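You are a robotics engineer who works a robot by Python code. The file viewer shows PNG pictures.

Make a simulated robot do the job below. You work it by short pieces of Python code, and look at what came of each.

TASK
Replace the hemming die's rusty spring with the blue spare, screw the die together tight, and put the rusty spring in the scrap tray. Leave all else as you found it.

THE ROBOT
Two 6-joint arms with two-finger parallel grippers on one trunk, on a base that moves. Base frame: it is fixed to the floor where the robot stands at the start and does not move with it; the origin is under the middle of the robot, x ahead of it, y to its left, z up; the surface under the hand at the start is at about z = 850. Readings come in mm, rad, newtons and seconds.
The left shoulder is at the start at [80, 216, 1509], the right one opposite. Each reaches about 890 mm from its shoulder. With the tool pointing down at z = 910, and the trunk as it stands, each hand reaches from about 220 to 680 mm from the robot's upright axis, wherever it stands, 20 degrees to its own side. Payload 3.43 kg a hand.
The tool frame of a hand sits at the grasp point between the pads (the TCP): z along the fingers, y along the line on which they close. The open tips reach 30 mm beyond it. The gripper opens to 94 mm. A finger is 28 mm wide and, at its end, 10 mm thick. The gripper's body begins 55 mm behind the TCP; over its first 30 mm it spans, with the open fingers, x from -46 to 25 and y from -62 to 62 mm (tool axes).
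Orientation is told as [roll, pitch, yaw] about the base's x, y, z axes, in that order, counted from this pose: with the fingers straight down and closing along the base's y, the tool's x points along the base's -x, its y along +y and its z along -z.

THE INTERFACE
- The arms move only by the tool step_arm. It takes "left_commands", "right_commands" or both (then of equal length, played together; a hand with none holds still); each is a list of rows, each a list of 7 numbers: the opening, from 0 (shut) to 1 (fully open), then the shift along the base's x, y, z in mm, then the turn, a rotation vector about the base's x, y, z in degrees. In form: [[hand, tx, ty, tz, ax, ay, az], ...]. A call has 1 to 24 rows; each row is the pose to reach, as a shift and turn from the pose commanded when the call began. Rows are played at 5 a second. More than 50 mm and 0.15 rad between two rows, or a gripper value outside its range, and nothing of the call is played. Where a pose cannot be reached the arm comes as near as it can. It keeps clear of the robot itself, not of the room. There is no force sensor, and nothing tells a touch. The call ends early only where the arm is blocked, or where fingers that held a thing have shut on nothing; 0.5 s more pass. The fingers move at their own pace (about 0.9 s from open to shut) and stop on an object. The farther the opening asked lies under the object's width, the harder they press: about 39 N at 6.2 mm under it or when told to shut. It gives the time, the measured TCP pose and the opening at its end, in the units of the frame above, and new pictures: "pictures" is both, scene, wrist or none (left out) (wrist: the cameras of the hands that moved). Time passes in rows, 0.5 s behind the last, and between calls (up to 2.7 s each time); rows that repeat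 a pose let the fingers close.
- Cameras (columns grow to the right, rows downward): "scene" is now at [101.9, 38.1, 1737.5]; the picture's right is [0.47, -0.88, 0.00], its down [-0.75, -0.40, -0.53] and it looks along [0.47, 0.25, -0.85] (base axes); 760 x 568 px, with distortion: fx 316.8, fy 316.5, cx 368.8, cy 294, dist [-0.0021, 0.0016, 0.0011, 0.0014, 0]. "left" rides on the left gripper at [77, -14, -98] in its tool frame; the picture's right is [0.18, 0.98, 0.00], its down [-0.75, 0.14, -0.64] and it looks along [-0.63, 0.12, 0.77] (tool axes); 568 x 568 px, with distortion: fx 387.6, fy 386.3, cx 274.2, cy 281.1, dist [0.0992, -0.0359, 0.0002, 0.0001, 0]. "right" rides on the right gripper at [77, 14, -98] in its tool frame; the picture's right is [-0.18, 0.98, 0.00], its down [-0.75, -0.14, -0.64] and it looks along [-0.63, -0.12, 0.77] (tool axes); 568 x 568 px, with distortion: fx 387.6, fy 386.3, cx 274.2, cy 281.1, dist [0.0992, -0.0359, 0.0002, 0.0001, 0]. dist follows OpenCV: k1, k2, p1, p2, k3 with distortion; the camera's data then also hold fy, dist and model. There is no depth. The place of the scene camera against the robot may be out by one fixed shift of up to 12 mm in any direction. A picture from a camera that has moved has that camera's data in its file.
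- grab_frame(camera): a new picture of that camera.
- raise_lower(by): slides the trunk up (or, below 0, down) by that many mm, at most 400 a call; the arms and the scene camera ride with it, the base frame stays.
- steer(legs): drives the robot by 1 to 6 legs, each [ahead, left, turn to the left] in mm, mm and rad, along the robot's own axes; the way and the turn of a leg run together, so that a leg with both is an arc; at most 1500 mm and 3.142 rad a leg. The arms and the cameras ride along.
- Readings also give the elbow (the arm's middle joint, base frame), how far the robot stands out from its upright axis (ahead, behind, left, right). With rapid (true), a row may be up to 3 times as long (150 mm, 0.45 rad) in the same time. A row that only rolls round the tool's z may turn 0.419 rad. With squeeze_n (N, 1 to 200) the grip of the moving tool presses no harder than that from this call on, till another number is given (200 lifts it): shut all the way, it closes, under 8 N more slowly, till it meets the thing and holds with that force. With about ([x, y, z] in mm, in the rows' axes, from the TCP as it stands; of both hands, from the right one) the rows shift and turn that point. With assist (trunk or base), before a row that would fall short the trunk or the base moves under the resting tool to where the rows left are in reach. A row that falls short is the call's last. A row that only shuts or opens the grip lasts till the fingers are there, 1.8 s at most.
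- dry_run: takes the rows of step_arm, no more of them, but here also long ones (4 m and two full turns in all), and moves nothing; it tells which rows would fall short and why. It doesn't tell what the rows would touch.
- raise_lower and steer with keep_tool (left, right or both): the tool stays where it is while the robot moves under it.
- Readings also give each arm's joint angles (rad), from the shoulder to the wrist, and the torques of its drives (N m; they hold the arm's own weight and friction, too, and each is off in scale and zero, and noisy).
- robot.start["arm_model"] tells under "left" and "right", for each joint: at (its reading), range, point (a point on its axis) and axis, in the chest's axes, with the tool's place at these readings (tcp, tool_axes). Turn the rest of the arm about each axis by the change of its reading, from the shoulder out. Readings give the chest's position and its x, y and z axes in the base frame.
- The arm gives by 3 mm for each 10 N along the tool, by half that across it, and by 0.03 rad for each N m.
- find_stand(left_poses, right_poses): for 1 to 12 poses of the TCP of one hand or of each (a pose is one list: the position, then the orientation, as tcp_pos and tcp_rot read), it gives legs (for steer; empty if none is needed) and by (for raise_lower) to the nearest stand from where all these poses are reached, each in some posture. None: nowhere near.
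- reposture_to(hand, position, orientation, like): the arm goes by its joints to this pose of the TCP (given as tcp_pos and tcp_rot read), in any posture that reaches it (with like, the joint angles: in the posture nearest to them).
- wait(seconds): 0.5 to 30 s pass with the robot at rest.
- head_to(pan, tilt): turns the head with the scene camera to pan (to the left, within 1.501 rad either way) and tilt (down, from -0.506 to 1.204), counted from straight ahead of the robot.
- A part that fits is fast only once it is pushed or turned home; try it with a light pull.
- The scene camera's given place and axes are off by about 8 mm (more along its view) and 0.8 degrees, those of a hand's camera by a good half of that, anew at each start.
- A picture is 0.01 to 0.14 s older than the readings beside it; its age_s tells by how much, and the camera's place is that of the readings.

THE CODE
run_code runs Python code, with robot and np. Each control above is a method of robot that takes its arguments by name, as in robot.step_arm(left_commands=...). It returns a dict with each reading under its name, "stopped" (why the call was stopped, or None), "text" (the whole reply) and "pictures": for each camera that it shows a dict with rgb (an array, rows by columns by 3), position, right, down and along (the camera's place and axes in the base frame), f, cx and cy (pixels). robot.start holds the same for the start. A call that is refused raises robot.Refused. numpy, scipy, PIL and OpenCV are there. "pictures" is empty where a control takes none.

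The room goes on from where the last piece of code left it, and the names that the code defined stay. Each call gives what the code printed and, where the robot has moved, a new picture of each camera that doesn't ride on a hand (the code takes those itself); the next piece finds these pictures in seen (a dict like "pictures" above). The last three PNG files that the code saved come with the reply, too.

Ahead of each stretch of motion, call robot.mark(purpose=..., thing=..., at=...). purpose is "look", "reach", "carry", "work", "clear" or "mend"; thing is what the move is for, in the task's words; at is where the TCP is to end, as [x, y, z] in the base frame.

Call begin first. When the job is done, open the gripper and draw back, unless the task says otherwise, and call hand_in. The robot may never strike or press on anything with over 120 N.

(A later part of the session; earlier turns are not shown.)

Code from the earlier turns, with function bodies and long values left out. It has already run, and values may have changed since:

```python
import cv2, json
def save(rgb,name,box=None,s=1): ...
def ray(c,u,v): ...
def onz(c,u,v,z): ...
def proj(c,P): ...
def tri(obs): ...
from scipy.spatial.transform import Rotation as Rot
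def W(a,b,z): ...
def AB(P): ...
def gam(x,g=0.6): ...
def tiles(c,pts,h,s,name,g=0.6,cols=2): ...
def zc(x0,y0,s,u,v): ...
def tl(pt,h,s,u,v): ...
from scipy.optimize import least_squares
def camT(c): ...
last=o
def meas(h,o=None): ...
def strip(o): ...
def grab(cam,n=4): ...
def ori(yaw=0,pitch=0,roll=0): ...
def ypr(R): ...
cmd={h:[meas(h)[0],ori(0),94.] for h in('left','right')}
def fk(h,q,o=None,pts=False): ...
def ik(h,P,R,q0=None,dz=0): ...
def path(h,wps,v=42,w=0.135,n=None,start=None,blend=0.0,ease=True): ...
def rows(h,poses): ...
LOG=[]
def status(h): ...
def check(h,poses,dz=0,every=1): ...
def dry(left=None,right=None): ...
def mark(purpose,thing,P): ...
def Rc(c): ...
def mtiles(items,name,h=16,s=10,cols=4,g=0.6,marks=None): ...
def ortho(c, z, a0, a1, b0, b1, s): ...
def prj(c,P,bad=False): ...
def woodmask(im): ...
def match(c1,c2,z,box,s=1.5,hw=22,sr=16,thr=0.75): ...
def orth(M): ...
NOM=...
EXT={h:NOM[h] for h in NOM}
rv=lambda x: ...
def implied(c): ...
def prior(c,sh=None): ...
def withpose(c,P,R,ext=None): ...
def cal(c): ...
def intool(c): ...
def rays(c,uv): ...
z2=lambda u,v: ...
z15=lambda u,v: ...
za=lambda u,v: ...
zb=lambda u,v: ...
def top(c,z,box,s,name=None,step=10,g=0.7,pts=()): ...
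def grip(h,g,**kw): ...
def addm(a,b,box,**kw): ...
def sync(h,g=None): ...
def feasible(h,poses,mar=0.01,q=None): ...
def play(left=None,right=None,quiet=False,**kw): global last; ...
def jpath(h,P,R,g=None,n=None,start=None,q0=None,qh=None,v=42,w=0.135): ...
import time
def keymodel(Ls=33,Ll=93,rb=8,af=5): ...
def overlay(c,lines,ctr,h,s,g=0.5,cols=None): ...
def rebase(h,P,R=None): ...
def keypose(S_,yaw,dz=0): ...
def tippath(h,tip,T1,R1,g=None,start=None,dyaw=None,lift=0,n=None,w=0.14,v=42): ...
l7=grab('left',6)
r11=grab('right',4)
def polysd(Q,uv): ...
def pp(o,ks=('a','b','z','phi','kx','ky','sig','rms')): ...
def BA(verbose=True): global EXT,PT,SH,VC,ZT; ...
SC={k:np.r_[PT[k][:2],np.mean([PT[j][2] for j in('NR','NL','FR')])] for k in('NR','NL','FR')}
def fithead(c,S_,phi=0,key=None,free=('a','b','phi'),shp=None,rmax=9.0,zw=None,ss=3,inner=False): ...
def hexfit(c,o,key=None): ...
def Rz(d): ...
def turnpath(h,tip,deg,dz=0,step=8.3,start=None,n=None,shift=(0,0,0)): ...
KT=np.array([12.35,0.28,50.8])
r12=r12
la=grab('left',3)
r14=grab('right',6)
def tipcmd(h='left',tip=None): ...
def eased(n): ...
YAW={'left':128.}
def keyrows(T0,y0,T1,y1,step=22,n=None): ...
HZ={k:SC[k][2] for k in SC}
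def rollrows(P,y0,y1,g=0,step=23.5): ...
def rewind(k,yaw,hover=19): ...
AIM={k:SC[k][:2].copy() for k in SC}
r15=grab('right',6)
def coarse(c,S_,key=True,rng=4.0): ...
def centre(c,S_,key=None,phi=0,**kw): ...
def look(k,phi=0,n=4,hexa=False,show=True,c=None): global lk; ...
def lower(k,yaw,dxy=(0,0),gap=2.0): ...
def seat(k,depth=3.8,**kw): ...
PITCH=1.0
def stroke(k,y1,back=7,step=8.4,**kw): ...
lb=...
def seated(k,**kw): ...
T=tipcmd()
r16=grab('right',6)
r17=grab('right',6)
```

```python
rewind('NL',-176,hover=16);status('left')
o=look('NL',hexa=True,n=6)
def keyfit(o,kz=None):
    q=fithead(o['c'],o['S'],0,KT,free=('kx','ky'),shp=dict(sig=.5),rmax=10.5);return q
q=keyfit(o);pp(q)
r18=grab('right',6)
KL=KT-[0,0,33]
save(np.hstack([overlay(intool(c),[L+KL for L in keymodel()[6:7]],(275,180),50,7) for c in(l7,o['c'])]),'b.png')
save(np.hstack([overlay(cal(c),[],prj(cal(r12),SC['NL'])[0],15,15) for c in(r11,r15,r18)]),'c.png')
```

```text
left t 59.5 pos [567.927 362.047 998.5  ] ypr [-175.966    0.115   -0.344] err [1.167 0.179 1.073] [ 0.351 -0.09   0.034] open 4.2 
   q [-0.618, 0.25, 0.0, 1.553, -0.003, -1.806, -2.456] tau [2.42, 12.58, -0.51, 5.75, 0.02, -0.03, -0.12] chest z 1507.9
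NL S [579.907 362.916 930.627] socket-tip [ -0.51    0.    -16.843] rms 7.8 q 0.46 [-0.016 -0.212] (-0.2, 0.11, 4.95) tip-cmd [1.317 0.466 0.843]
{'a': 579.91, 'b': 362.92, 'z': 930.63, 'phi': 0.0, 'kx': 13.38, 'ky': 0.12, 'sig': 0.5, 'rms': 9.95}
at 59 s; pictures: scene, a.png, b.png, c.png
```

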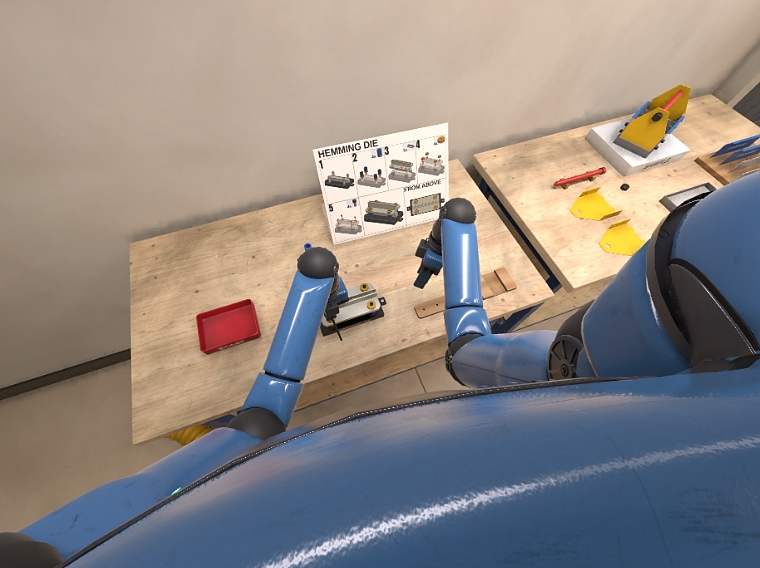

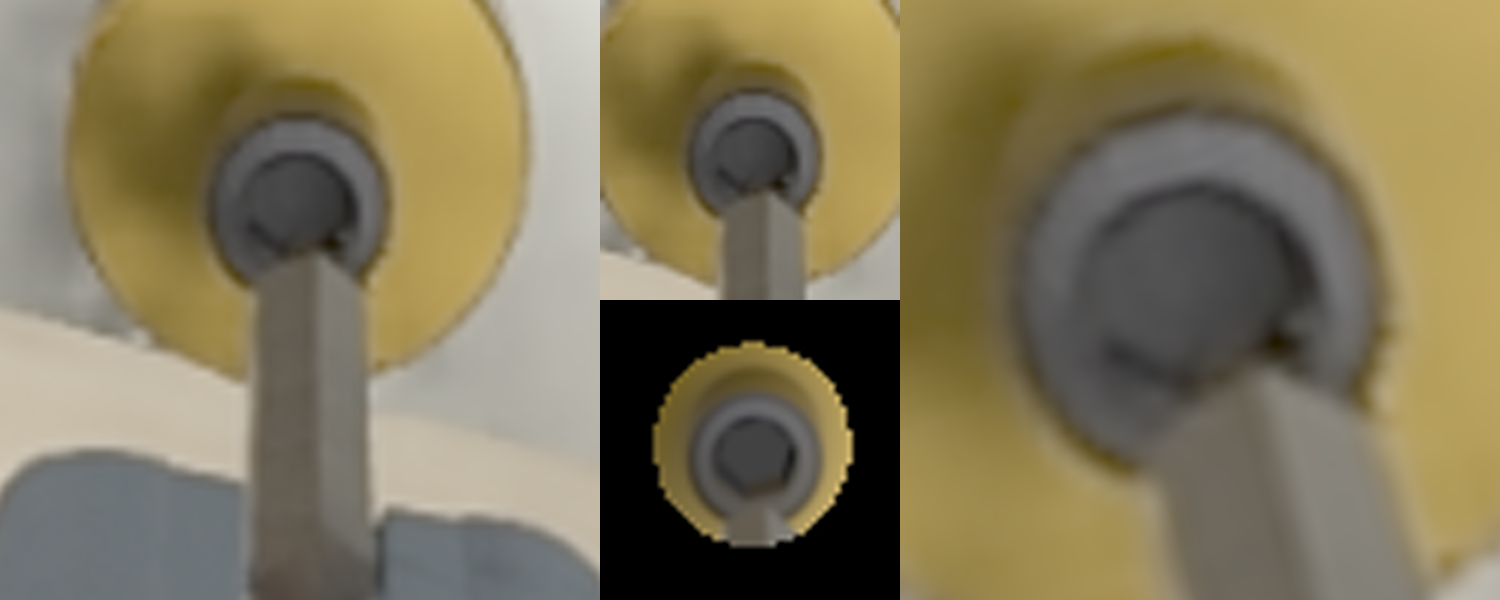

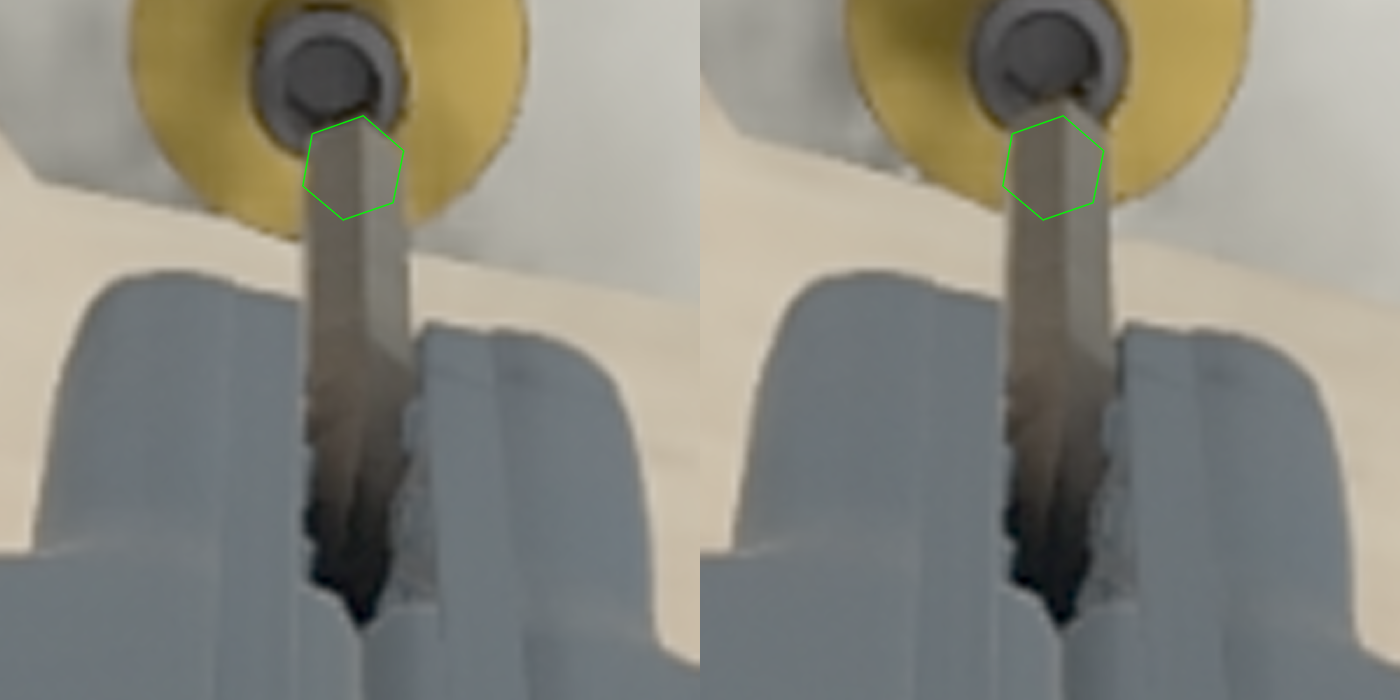

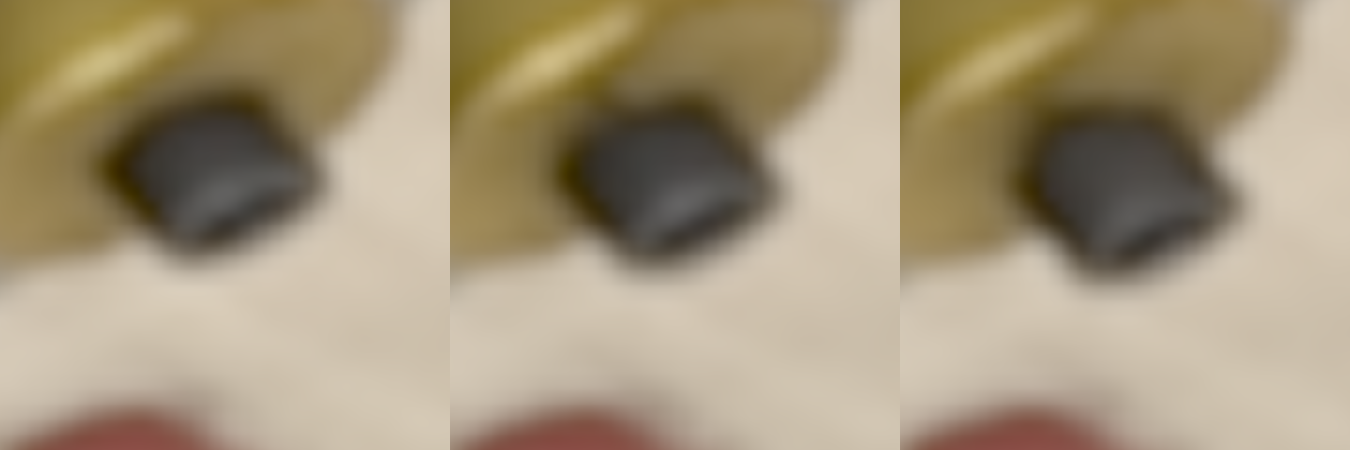

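```python
KT=np.array([13.38,0.15,50.5])
MB=(440,900,-280,760);MS=1.5
def woodmask(im):
    r_,g_,b_=im[...,0],im[...,1],im[...,2]
    return (r_>85)&(g_/(r_+1)>0.78)&(g_/(r_+1)<0.975)&(b_/(r_+1)<0.86)&(b_/(r_+1)>0.56)&(r_<253)
BOXES=[((556,662),(180,424),941),((508,570),(-72,116),861),((500,594),(-225,-92),869)]
def hpmap(c):
    im,uv=ortho(c,ZT,*MB,MS);m=woodmask(im)
    occ=np.zeros(c['rgb'].shape[:2],np.uint8)
    for (a0,a1),(b0,b1),z in BOXES:
        Q=np.array([[a,b,zz] for a in(a0,a1) for b in(b0,b1) for zz in(ZT,min(z,c['position'][2]-20))]);o_=c['position'];Q=o_+(Q-o_)*((ZT-o_[2])/(Q[:,2]-o_[2]))[:,None]
        mm=np.zeros(m.shape,np.uint8);cv2.fillConvexPoly(mm,cv2.convexHull(np.c_[(MB[3]-Q[:,1])*MS,(MB[1]-Q[:,0])*MS].astype(np.int32)),1)
        if z<900: m&=mm==0
    m=cv2.erode(m.astype(np.uint8),np.ones((9,9))).astype(np.float32)
    g=np.log(np.clip(im.mean(-1),1,None));G=lambda s:cv2.GaussianBlur(g*m,(0,0),s)/(cv2.GaussianBlur(m,(0,0),s)+1e-4)
    J=np.abs(np.gradient(uv[...,0],axis=0)*np.gradient(uv[...,1],axis=1)-np.gradient(uv[...,0],axis=1)*np.gradient(uv[...,1],axis=0))
    return (G(1.0)-G(4))*m,m*np.clip(J,0,1.0)**2
MAPN=0;MAPD=0
def addmap(c):
    global MAPN,MAPD,MAP
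    g,w=hpmap(c);MAPN=MAPN+g*w;MAPD=MAPD+w;MAP=(MAPN/(MAPD+1e-5)).astype(np.float32)
for v in VC: addmap(VC[v])
def locate(c0,hw=16,sr=7,verbose=False):
    c=cal(c0);g,w=hpmap(c);g=g.astype(np.float32);A=[];B=[]
    for y in range(hw+sr,g.shape[0]-hw-sr,hw+4):
        for x in range(hw+sr,g.shape[1]-hw-sr,hw+4):
            if w[y,x]<0.03 or (w[y-hw:y+hw,x-hw:x+hw]>0).mean()<.95 or (MAPD[y-hw:y+hw,x-hw:x+hw]>0.01).mean()<.95: continue
            r_=cv2.matchTemplate(MAP[y-hw-sr:y+hw+sr+1,x-hw-sr:x+hw+sr+1],g[y-hw:y+hw+1,x-hw:x+hw+1],cv2.TM_CCOEFF_NORMED)
            j,i=np.unravel_index(r_.argmax(),r_.shape)
            if r_[j,i]<0.65 or min(i,j)==0 or max(i,j)==2*sr: continue
            dx=(r_[j,i-1]-r_[j,i+1])/2/(r_[j,i-1]-2*r_[j,i]+r_[j,i+1]);dy=(r_[j-1,i]-r_[j+1,i])/2/(r_[j-1,i]-2*r_[j,i]+r_[j+1,i])
            A.append([MB[1]-y/MS,MB[3]-x/MS,ZT]);B.append([MB[1]-(y+j-sr+dy)/MS,MB[3]-(x+i-sr+dx)/MS,ZT])
    if len(A)<6: print('locate: few matches',len(A));return c
    uv=prj(c,np.array(A));B=np.array(B)
    f=lambda x:np.r_[((prj(withpose(c0,c['P']+x[:3],rv(x[3:])@c['R']),B)-uv)/0.35).ravel(),x/[.7,.7,.7,.12,.12,.12]]
    s=least_squares(f,np.zeros(6),loss='soft_l1')
    if verbose: print('locate n',len(A),'rms',np.sqrt(np.mean(s.fun**2)).round(2),s.x,'sd',np.sqrt(np.diag(np.linalg.inv(s.jac.T@s.jac))))
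    return withpose(c0,c['P']+s.x[:3],rv(s.x[3:])@c['R'])
t0=time.time()
for c in (l7,la,lb,lk['c']):
    c=locate(c,verbose=True);print(c['P']-c['cmd'][0],Rot.from_matrix(c['R']@c['cmd'][1].T).as_rotvec(degrees=True))
print(time.time()-t0)
o=look('NL',c=c,show=False)
save(np.clip(128+MAP*1500,0,255),'a.png')
```

```text
locate n 120 rms 0.46 [ 0.194 -0.588  0.101  0.044 -0.021 -0.062] sd [0.183 0.133 0.122 0.032 0.072 0.018]
[ 0.8   -0.849  1.214] [ 0.185  0.298 -0.023]
locate n 139 rms 0.45 [ 0.032 -0.172 -0.177 -0.124 -0.022 -0.134] sd [0.12  0.105 0.116 0.024 0.051 0.02 ]
[-0.11  -0.325  0.92 ] [ 0.147  0.379 -0.431]
locate n 128 rms 0.56 [ 0.242  0.929 -0.01   0.044 -0.038 -0.016] sd [0.167 0.091 0.062 0.03  0.064 0.018]
[-0.149 -0.167  1.05 ] [ 0.045 -0.069 -0.209]
locate n 120 rms 0.76 [ 2.9    0.344  2.511  0.145  0.041 -0.127] sd [0.201 0.133 0.132 0.032 0.08  0.018]
[ 0.446 -0.895  1.568] [ 0.365 -0.157 -0.049]
0.5442690849304199
NL S [578.935 361.801 930.627] socket-tip [ -1.769  -0.265 -17.91 ] rms 6.8 q 0.48 [ 0.012 -0.202]  tip-cmd [ 0.585 -0.585  1.61 ]
at 59 s; pictures: a.png
```

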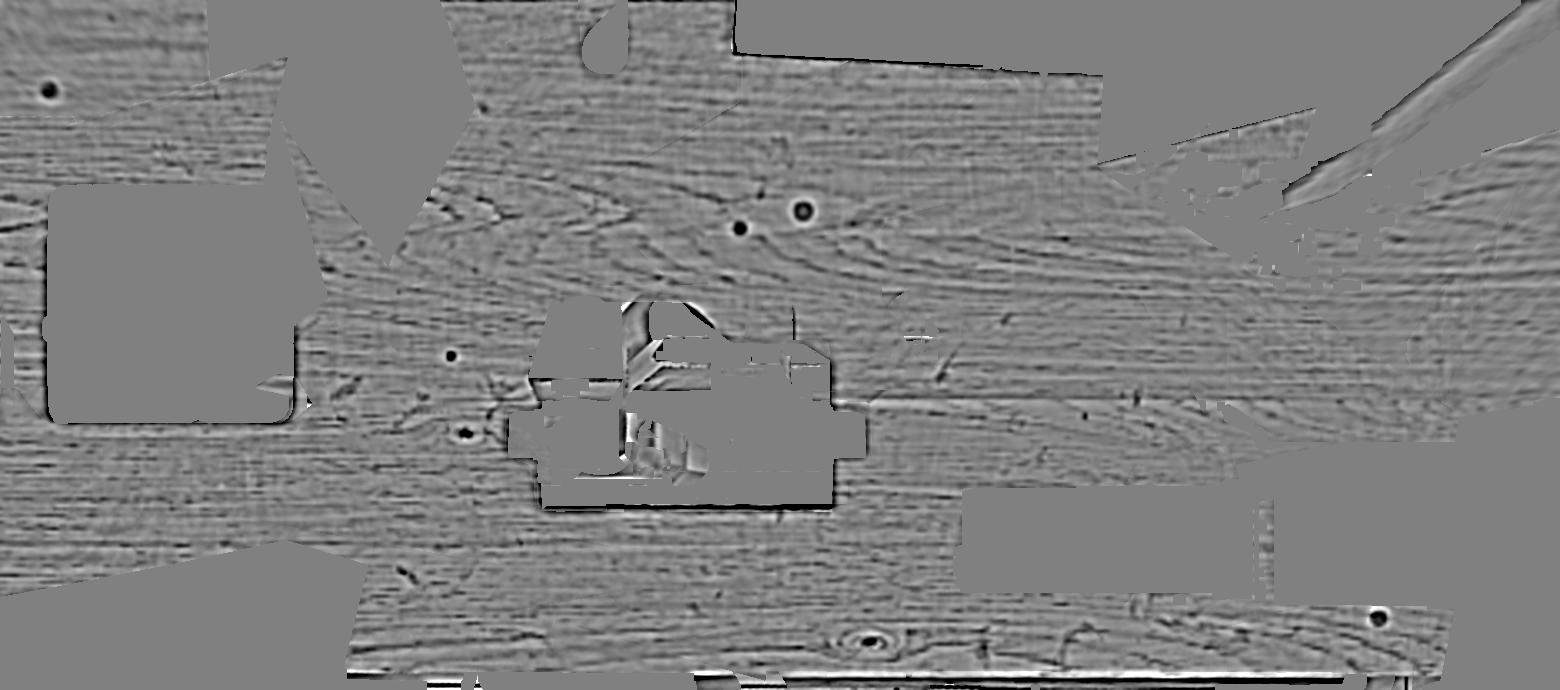

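```python
def withpose(c,P,R,ext=None):
    t,Re=ext or EXT[c['name']];d=dict(c);M=R@Re
    if 'raw' not in d: d['raw']=(c['position'],Rc(c))
    d.update(position=P+R@t,right=M[:,0],down=M[:,1],along=M[:,2],P=P,R=R);return d
def implied(c):
    pos,M=c.get('raw') or (c['position'],Rc(c));t,R=NOM[c['name']];Rt=orth(M)@R.T;return pos-Rt@t,Rt
def look(k,phi=None,n=4,hexa=False,show=True,c=None,kfit=False):
    global lk,KT
    phi=YAW['left'] if phi is None else phi
    c=c or locate(grab('left',n));S_=np.r_[SC[k][:2],HZ[k]];o=centre(c,S_,KT,phi);o['c']=c
    if kfit:
        q=keyfit(o);print('  key tip',round(q['kx'],2),round(q['ky'],2));o['key']=np.array([q['kx'],q['ky']])
    o['tip']=c['P']+c['R']@KT;o['d']=o['S']-o['tip']
    if hexa:o['hex']=hexfit(c,o,KT)
    print(k,'S-SC',o['S'][:2]-SC[k][:2],'socket-tip',o['d'],'q',round(float(o['q']),2),o.get('hex',''),'tip-cmd',o['tip']-tipcmd(),'tau',last['left_joint torques'],last['left_opening'])
    if show: save(np.hstack([overlay(intool(c),[L+KT-[0,0,33] for L in keymodel()[6:7]],(275,150),37.5,6),top(c,HZ[k],(o['S'][0]-7.5,o['S'][0]+7.51,o['S'][1]-7.5,o['S'][1]+7.51),30,step=1000,g=0.45)]),show if isinstance(show,str) else 'a.png')
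    lk=o;return o
def seat(k,sgn=1,depth=2.3):
    o=look(k,show='b.png');assert o['q']>0.2 and np.linalg.norm(o['d'][:2])<2.5
    T=tipcmd();d=np.r_[o['d'][:2],0];gap=-o['d'][2];y=YAW['left']
    mark('work','screw',cmd['left'][0]+d-[0,0,gap+depth])
    play(left=[(*keypose(T+d,y+sgn*dy,-z),0) for z,dy in ((gap*.3,0),(gap*.85,0),(gap+depth*.45,1.5),(gap+depth,4))],quiet=True);YAW['left']=y+4*sgn
    o=look(k,show='c.png');return o
def stroke(k,y1,back=4,step=8.4,deepen=1.0,dz=None,**kw):
    y0=YAW['left'];dz=(y1-y0-np.sign(y1-y0)*back)/360*PITCH if dz is None else dz;T=tipcmd();n=int(np.ceil(abs(y1-y0)/step))+1
    T1=np.r_[AIM[k],T[2]+dz];ps=[]
    for t in eased(n):
        u=min(1,t*abs(y1-y0)/40);ps.append((*keypose(np.r_[T[:2]+(T1-T)[:2]*u,T[2]+dz*t-deepen*u],y0+(y1-y0)*t),0))
    mark('work','screw',ps[-1][0]);play(left=ps,quiet=True,**kw);YAW['left']=y1;HZ[k]+=dz
o=look('NL',kfit=True)
lower('NL',-178,o['d'][:2],gap=1.0)
o=seat('NL')
if o['d'][2]>1.2:
    stroke('NL',130);look('NL')
```

```text
key tip 13.49 0.1
NL S-SC [-0.235 -0.131] socket-tip [ -1.724  -0.248 -17.769] q 0.48  tip-cmd [ 0.669 -0.531  1.469] tau [2.42, 12.58, -0.51, 5.75, 0.02, -0.03, -0.12] 4.2
NL S-SC [ 0.201 -0.117] socket-tip [ 0.849 -0.171 -1.225] q 0.45  tip-cmd [ 0.256 -0.347  0.225] tau [2.28, 12.58, -0.36, 6.11, -0.01, 0.05, -0.1] 4.2
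NL S-SC [ 0.169 -0.146] socket-tip [-0.037 -0.094  2.556] q 0.41  tip-cmd [ 0.261 -0.281 -0.031] tau [2.36, 12.52, -0.45, 5.69, 0.13, 0.41, -0.16] 4.2
NL S-SC [ 0.153 -0.019] socket-tip [-0.167 -0.18   2.717] q 0.47  tip-cmd [ 0.518 -0.285  0.808] tau [1.31, 12.54, -0.41, 5.74, 0.11, 0.53, -0.1] 4.2
at 70 s; pictures: scene, b.png, c.png, a.png
```

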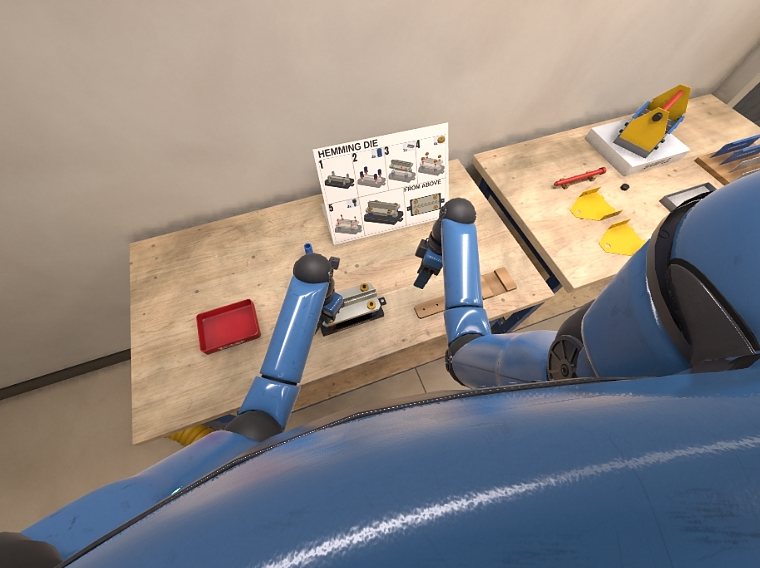

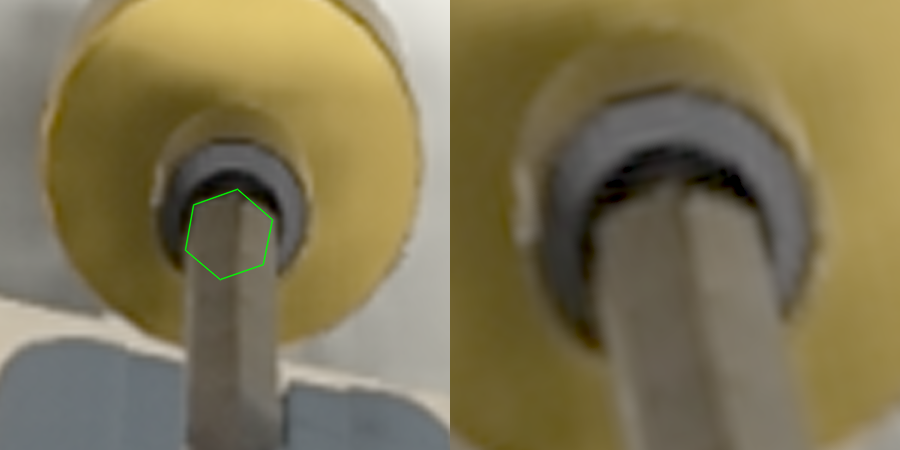

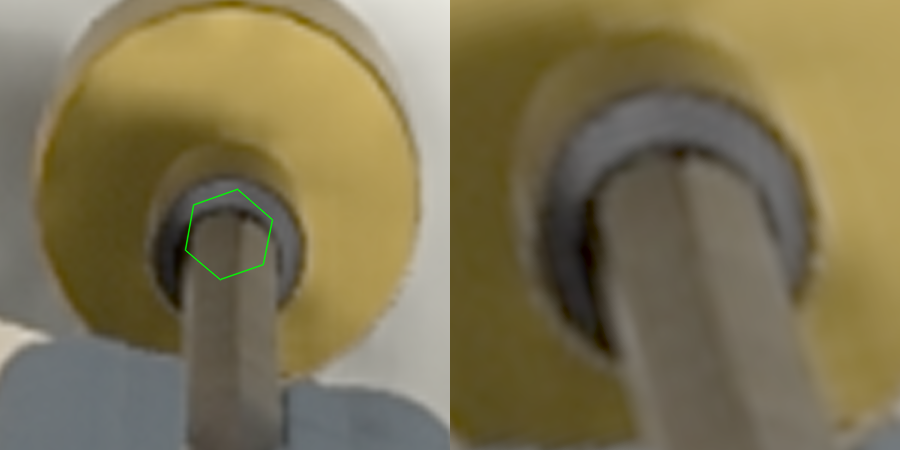

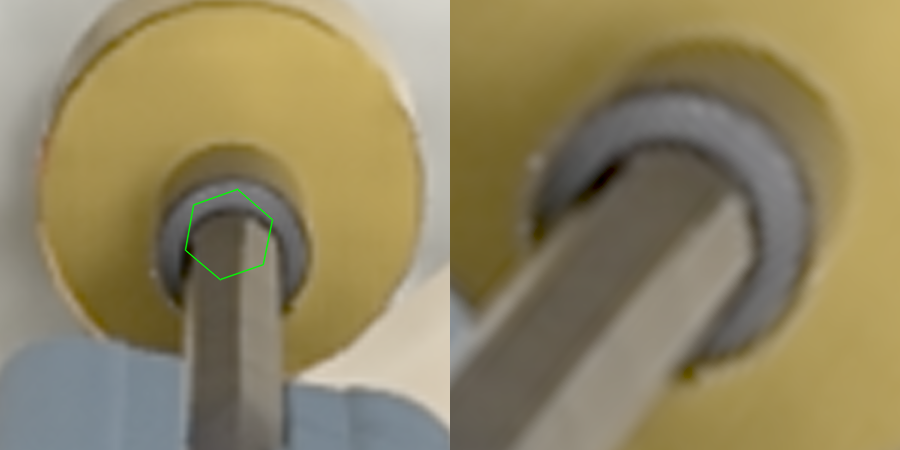

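```python
def rewind(k,yaw,hover=15,gap=None):
    y0=YAW['left'];P0,Ra,_=cmd['left'];P1,R1=keypose(np.r_[AIM[k],max(HZ[k]+hover,944)],yaw)
    far=np.linalg.norm(P1[:2]-P0[:2])>30
    ps=[(P0+[0,0,z],Ra,0) for z in((3,9,19) if far else (3,9))]
    ps+=path('left',[(P1,Ra,0)],start=ps[-1],v=35 if far else 12,ease=far)+rollrows(P1,y0,yaw)
    if gap is not None: ps+=path('left',[(*keypose(np.r_[AIM[k],HZ[k]+gap],yaw),0)],v=9,start=ps[-1])
    mark('reach' if far else 'work','screw',ps[-1][0])
    play(left=ps,quiet=True);YAW['left']=yaw
for k in SC: AIM[k]=SC[k][:2]+[-.1,.2]
side=[r12,r14,r17,grab('right',6)]
def showside(k,n=5,name='s.png'):
    u=prj(cal(side[-1]),SC[k]+[0,0,1])[0];save(np.hstack([overlay(cal(c),[],u,16,9) for c in side[-n:]]),name)
def cycle(k,y0,y1):
    rewind(k,y0,hover=12,gap=1.2);o=seat(k,np.sign(y1-y0));assert o['d'][2]>1.2
    stroke(k,y1);look(k);side.append(grab('right',6))
cycle('NL',-178,130);showside('NL')
```

```text
NL S-SC [ 0.182 -0.079] socket-tip [-0.498  0.517 -1.233] q 0.4  tip-cmd [ 0.78  -0.796  0.033] tau [2.13, 11.78, -0.28, 6.36, 0.01, 0.02, -0.09] 4.2
NL S-SC [-0.021 -0.219] socket-tip [-0.072 -0.135  2.504] q 0.4  tip-cmd [ 0.649 -0.801 -0.171] tau [1.2, 12.73, -0.42, 5.97, 0.21, 0.12, -0.15] 4.2
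NL S-SC [ 0.129 -0.058] socket-tip [-0.156 -0.192  2.674] q 0.48  tip-cmd [ 0.385 -0.066  0.658] tau [1.98, 11.7, -0.37, 5.65, 0.34, 0.76, -0.07] 4.2
at 84 s; pictures: scene, c.png, a.png, s.png
```

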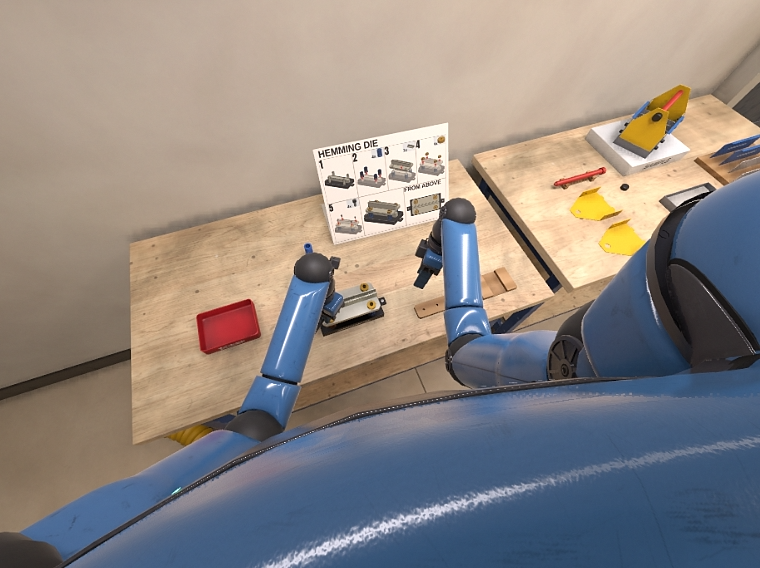

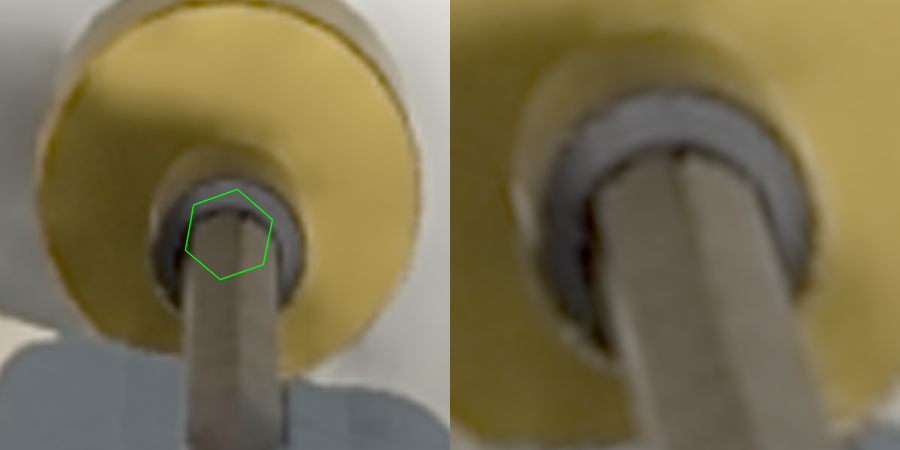

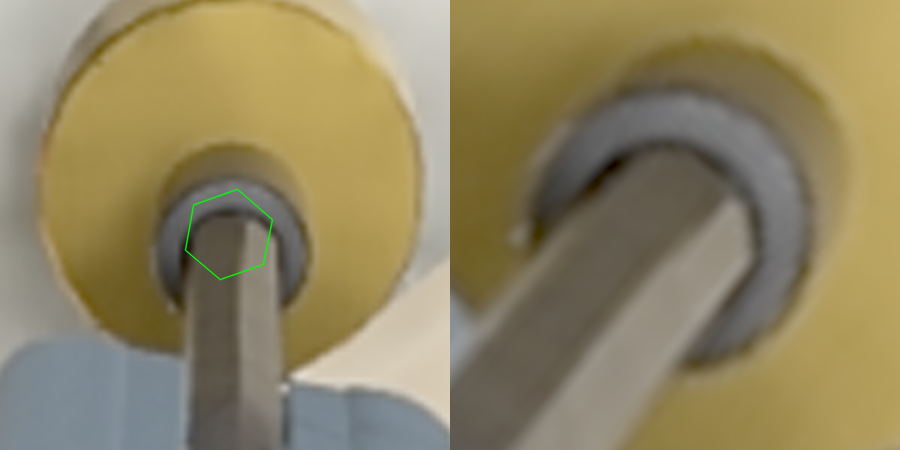

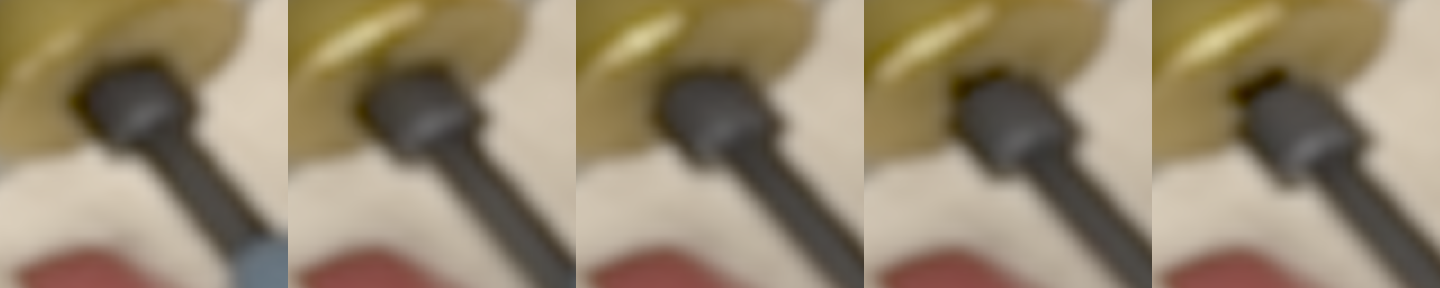

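```python
cycle('NL',-178,130);showside('NL');print(HZ['NL']-SC['NL'][2])
```

```text
NL S-SC [ 0.058 -0.123] socket-tip [-0.244  0.179 -1.015] q 0.42  tip-cmd [ 0.402 -0.502 -0.185] tau [2.17, 12.76, -0.4, 5.92, -0.01, 0.18, -0.1] 4.2
NL S-SC [0.247 0.015] socket-tip [-0.053  0.027  0.272] q 0.44  tip-cmd [ 0.644 -0.39   1.842] tau [1.51, 11.48, -0.34, 5.2, 0.31, 0.54, -0.14] 4.2
Traceback (most recent call last):
  File "code47", line 1, in <module>
    cycle('NL',-178,130);showside('NL');print(HZ['NL']-SC['NL'][2])
    ~~~~~^^^^^^^^^^^^^^^
  File "code46", line 15, in cycle
    rewind(k,y0,hover=12,gap=1.2);o=seat(k,np.sign(y1-y0));assert o['d'][2]>1.2
                                                                  ^^^^^^^^^^^^^
AssertionError
at 90 s; pictures: scene, b.png, c.png
```

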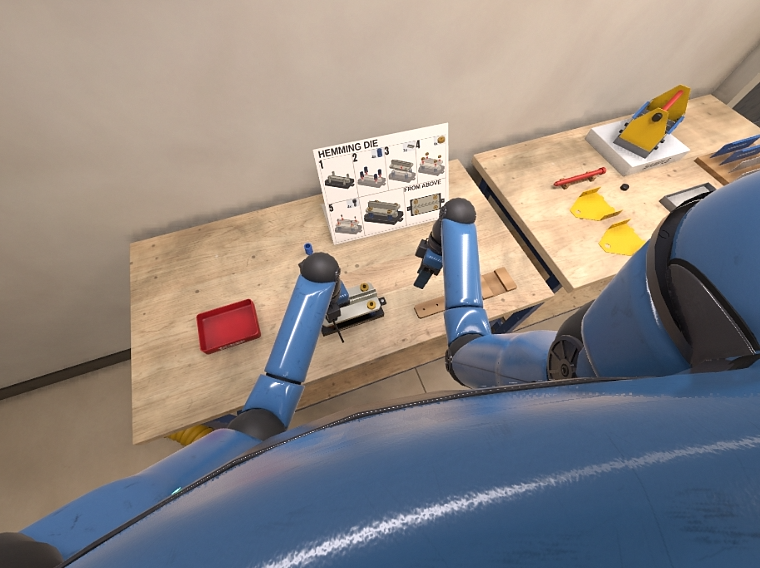

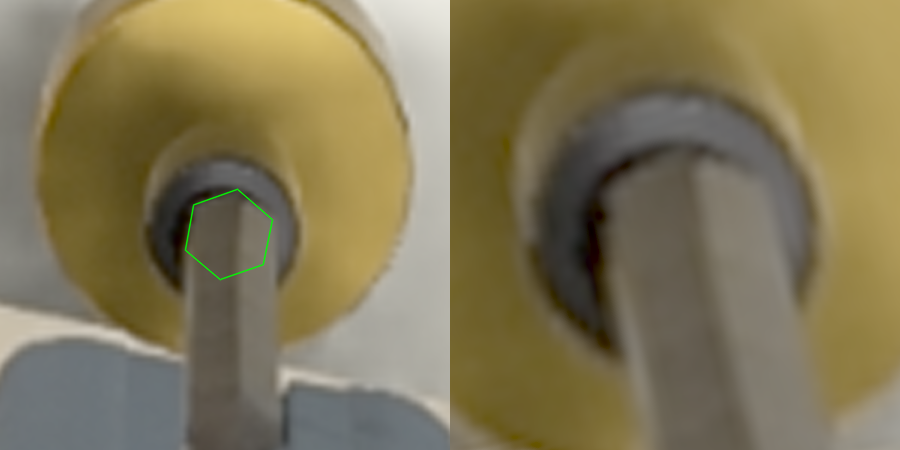

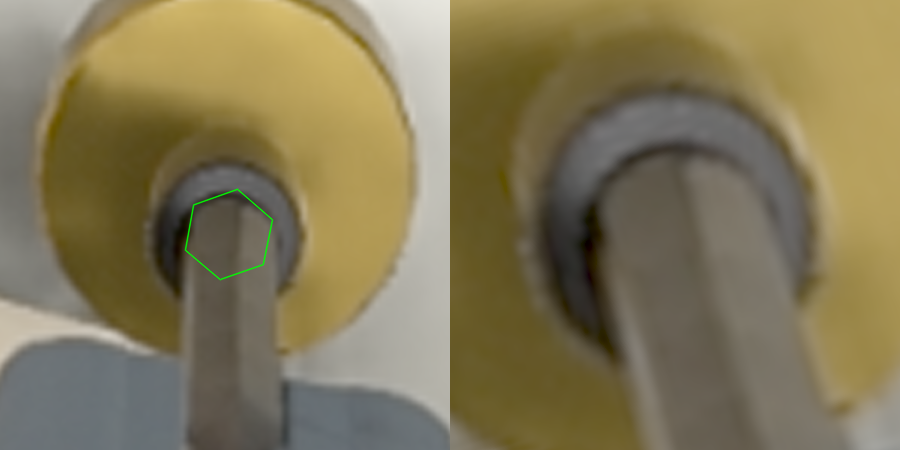

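```python
def nudge(k,deg):
    T=tipcmd();y=YAW['left'];n=int(np.ceil(abs(deg)/3.5))
    play(left=[(*keypose(T,y+deg*(i+1)/n),0) for i in range(n)],quiet=True);YAW['left']=y+deg
    return look(k,show='c.png')
o=nudge('NL',8)
if o['d'][2]>1.2:
    stroke('NL',130);look('NL');side.append(grab('right',6));showside('NL')
```

```text
NL S-SC [ 0.104 -0.141] socket-tip [-0.025 -0.141  2.015] q 0.47  tip-cmd [ 0.473 -0.38   0.1  ] tau [0.96, 12.7, -0.42, 5.74, 0.45, 0.29, -0.1] 4.2
NL S-SC [ 0.054 -0.033] socket-tip [-0.147 -0.205  2.577] q 0.46  tip-cmd [ 0.301 -0.028  0.537] tau [2.57, 13.44, -0.46, 6.05, 0.05, 0.55, -0.05] 4.2
at 99 s; pictures: scene, c.png, a.png, s.png
```

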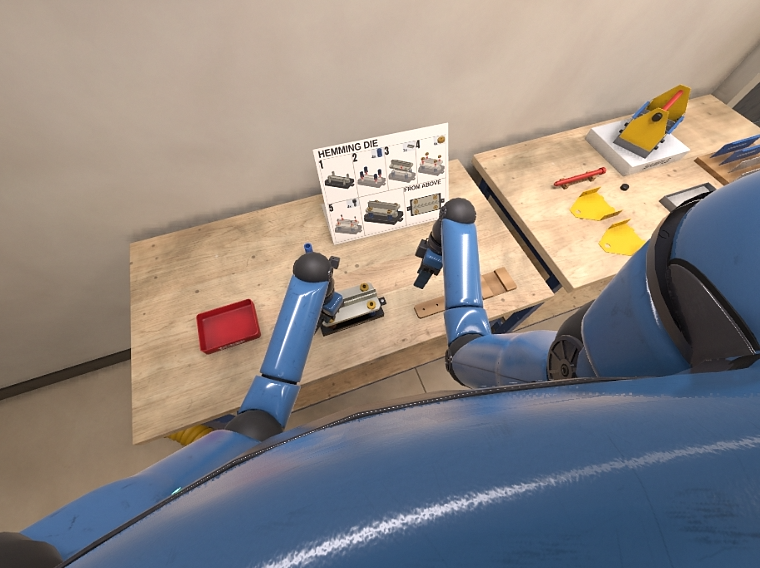

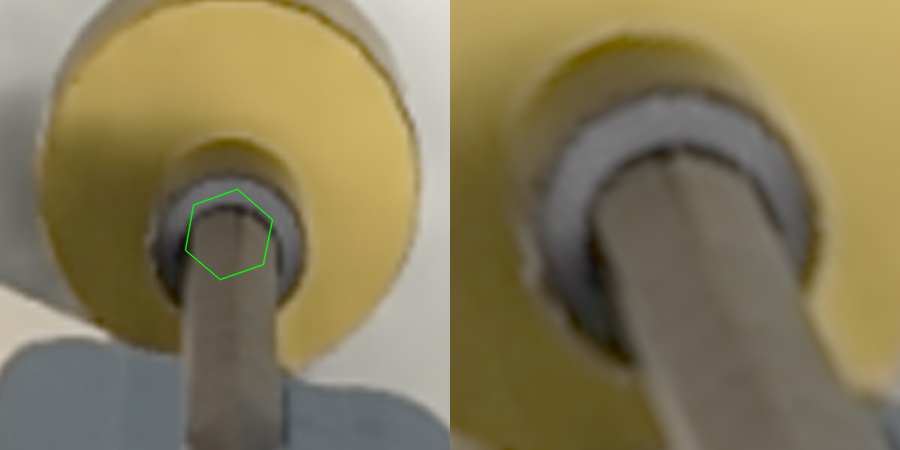

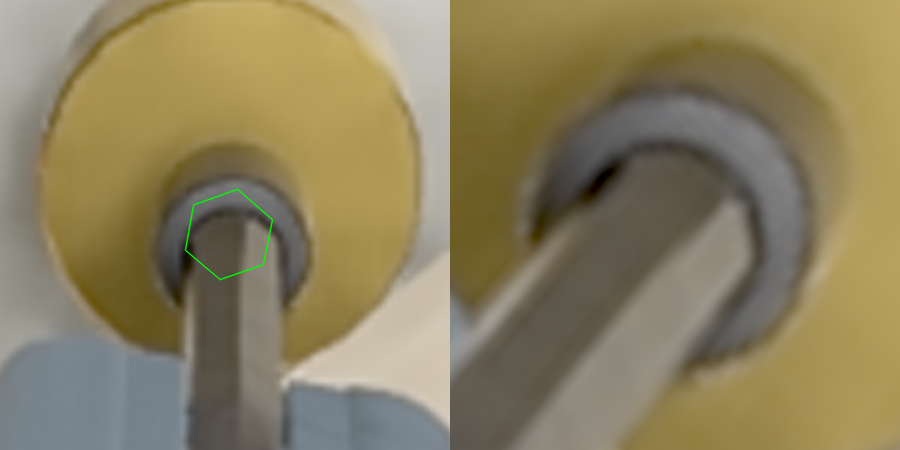

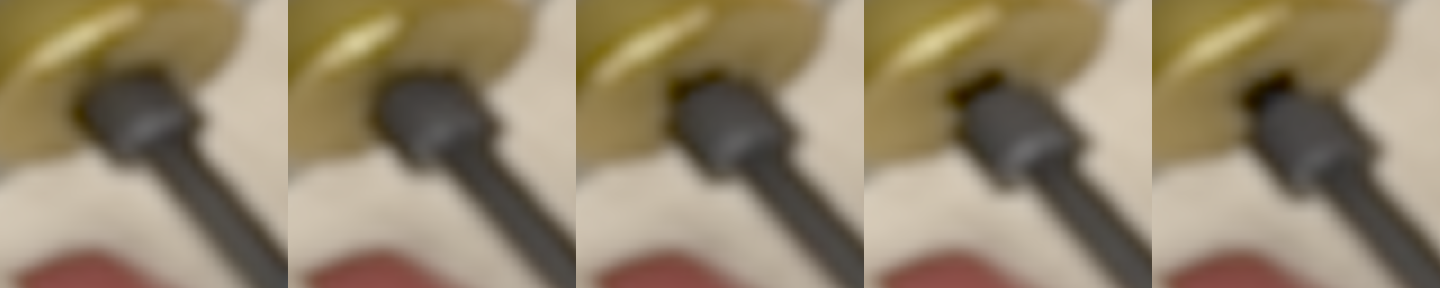

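```python
def seat(k,sgn=1,depth=2.3):
    o=look(k,show='b.png');assert o['q']>0.2 and np.linalg.norm(o['d'][:2])<2.5
    T=tipcmd();d=np.r_[o['d'][:2],0];gap=-o['d'][2];y=YAW['left']
    mark('work','screw',cmd['left'][0]+d-[0,0,gap+depth])
    play(left=[(*keypose(T+d,y+sgn*dy,-z),0) for z,dy in ((gap*.3,0),(gap*.9,0),(gap+depth*.5,2),(gap+depth*.85,5),(gap+depth,9))],quiet=True);YAW['left']=y+9*sgn
    o=look(k,show='c.png');return o
cycle('NL',-175,130);showside('NL');print(HZ['NL']-SC['NL'][2])
```

```text
NL S-SC [-0.009 -0.075] socket-tip [-0.837  0.76  -0.813] q 0.34  tip-cmd [ 0.928 -1.036 -0.387] tau [2.01, 11.78, -0.35, 5.82, -0.05, 0.3, -0.07] 4.2
NL S-SC [ 0.029 -0.129] socket-tip [1.054 0.112 1.727] q 0.51  tip-cmd [-0.089 -1.202  0.186] tau [2.95, 12.96, -0.4, 6.47, -0.31, 0.59, -0.08] 4.2
NL S-SC [ 0.246 -0.32 ] socket-tip [ 0.402 -0.951  2.555] q 0.5  tip-cmd [-0.056  0.431  0.359] tau [2.41, 13.35, -0.42, 5.99, 0.18, 0.6, -0.13] 4.2
4.967777777777883
at 113 s; pictures: scene, c.png, a.png, s.png
```

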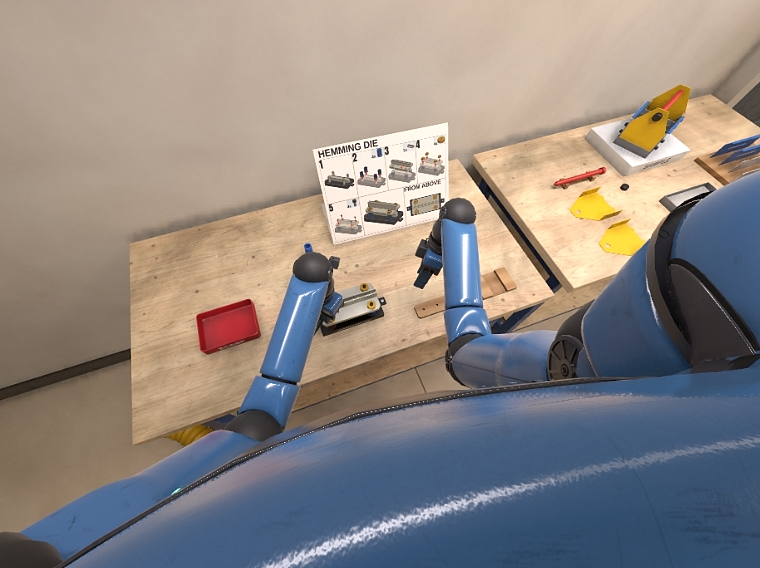

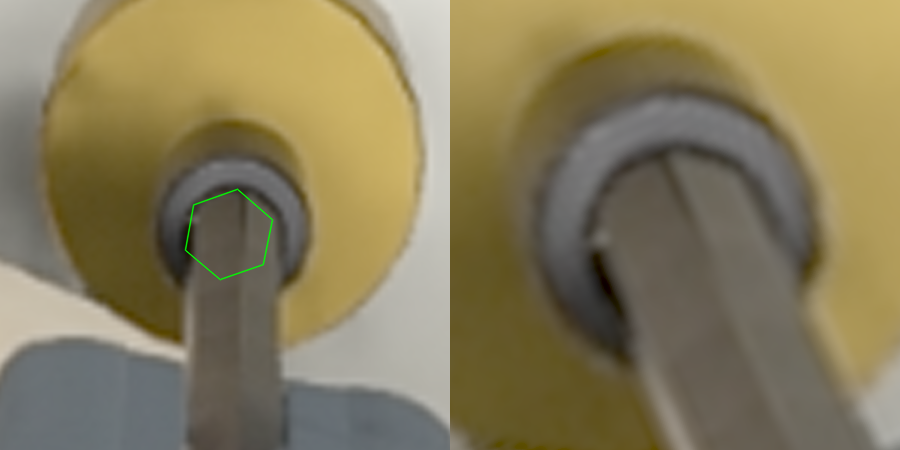

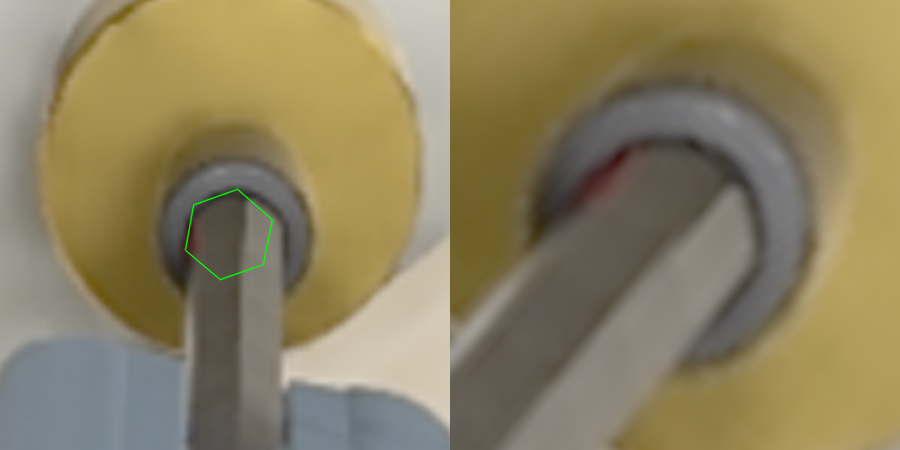

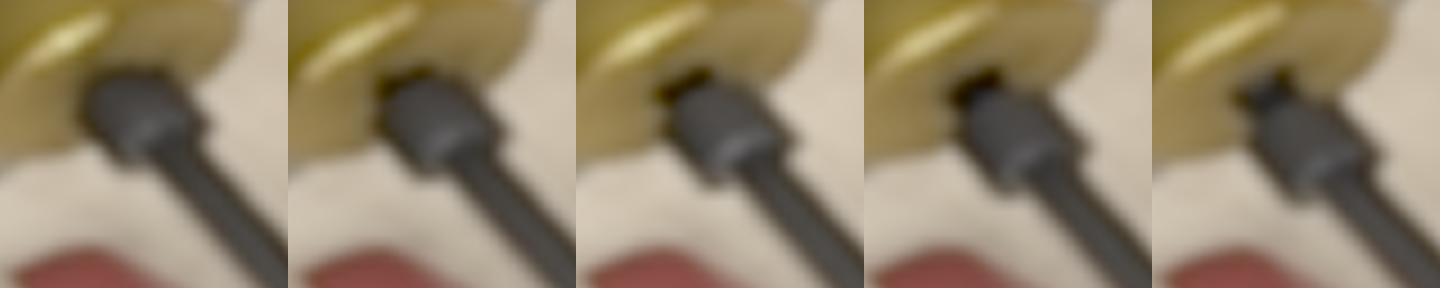

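```python
KT=np.array([14.4,0.15,50.2])
rewind('NL',-174,hover=12)
o=look('NL',kfit=True,hexa=True,n=6)
r19=grab('right',6)
save(np.hstack([overlay(cal(c),[],prj(cal(r12),SC['NL']+[0,0,12])[0],22,10) for c in(r12,r18,r19)]),'b.png')
save(np.hstack([overlay(intool(c),[L+KT-[0,0,33] for L in keymodel()[6:7]],(275,180),50,7) for c in(l7,o['c'])]),'c.png')
```

```text
key tip 14.66 0.05
NL S-SC [ 0.226 -0.269] socket-tip [ -0.261   0.323 -11.815] q 0.46 (8.2, 0.14, 3.56) tip-cmd [ 0.587 -0.792 -0.185] tau [1.94, 11.8, -0.45, 6.41, -0.01, 0.03, -0.12] 4.2
at 117 s; pictures: scene, a.png, b.png, c.png
```

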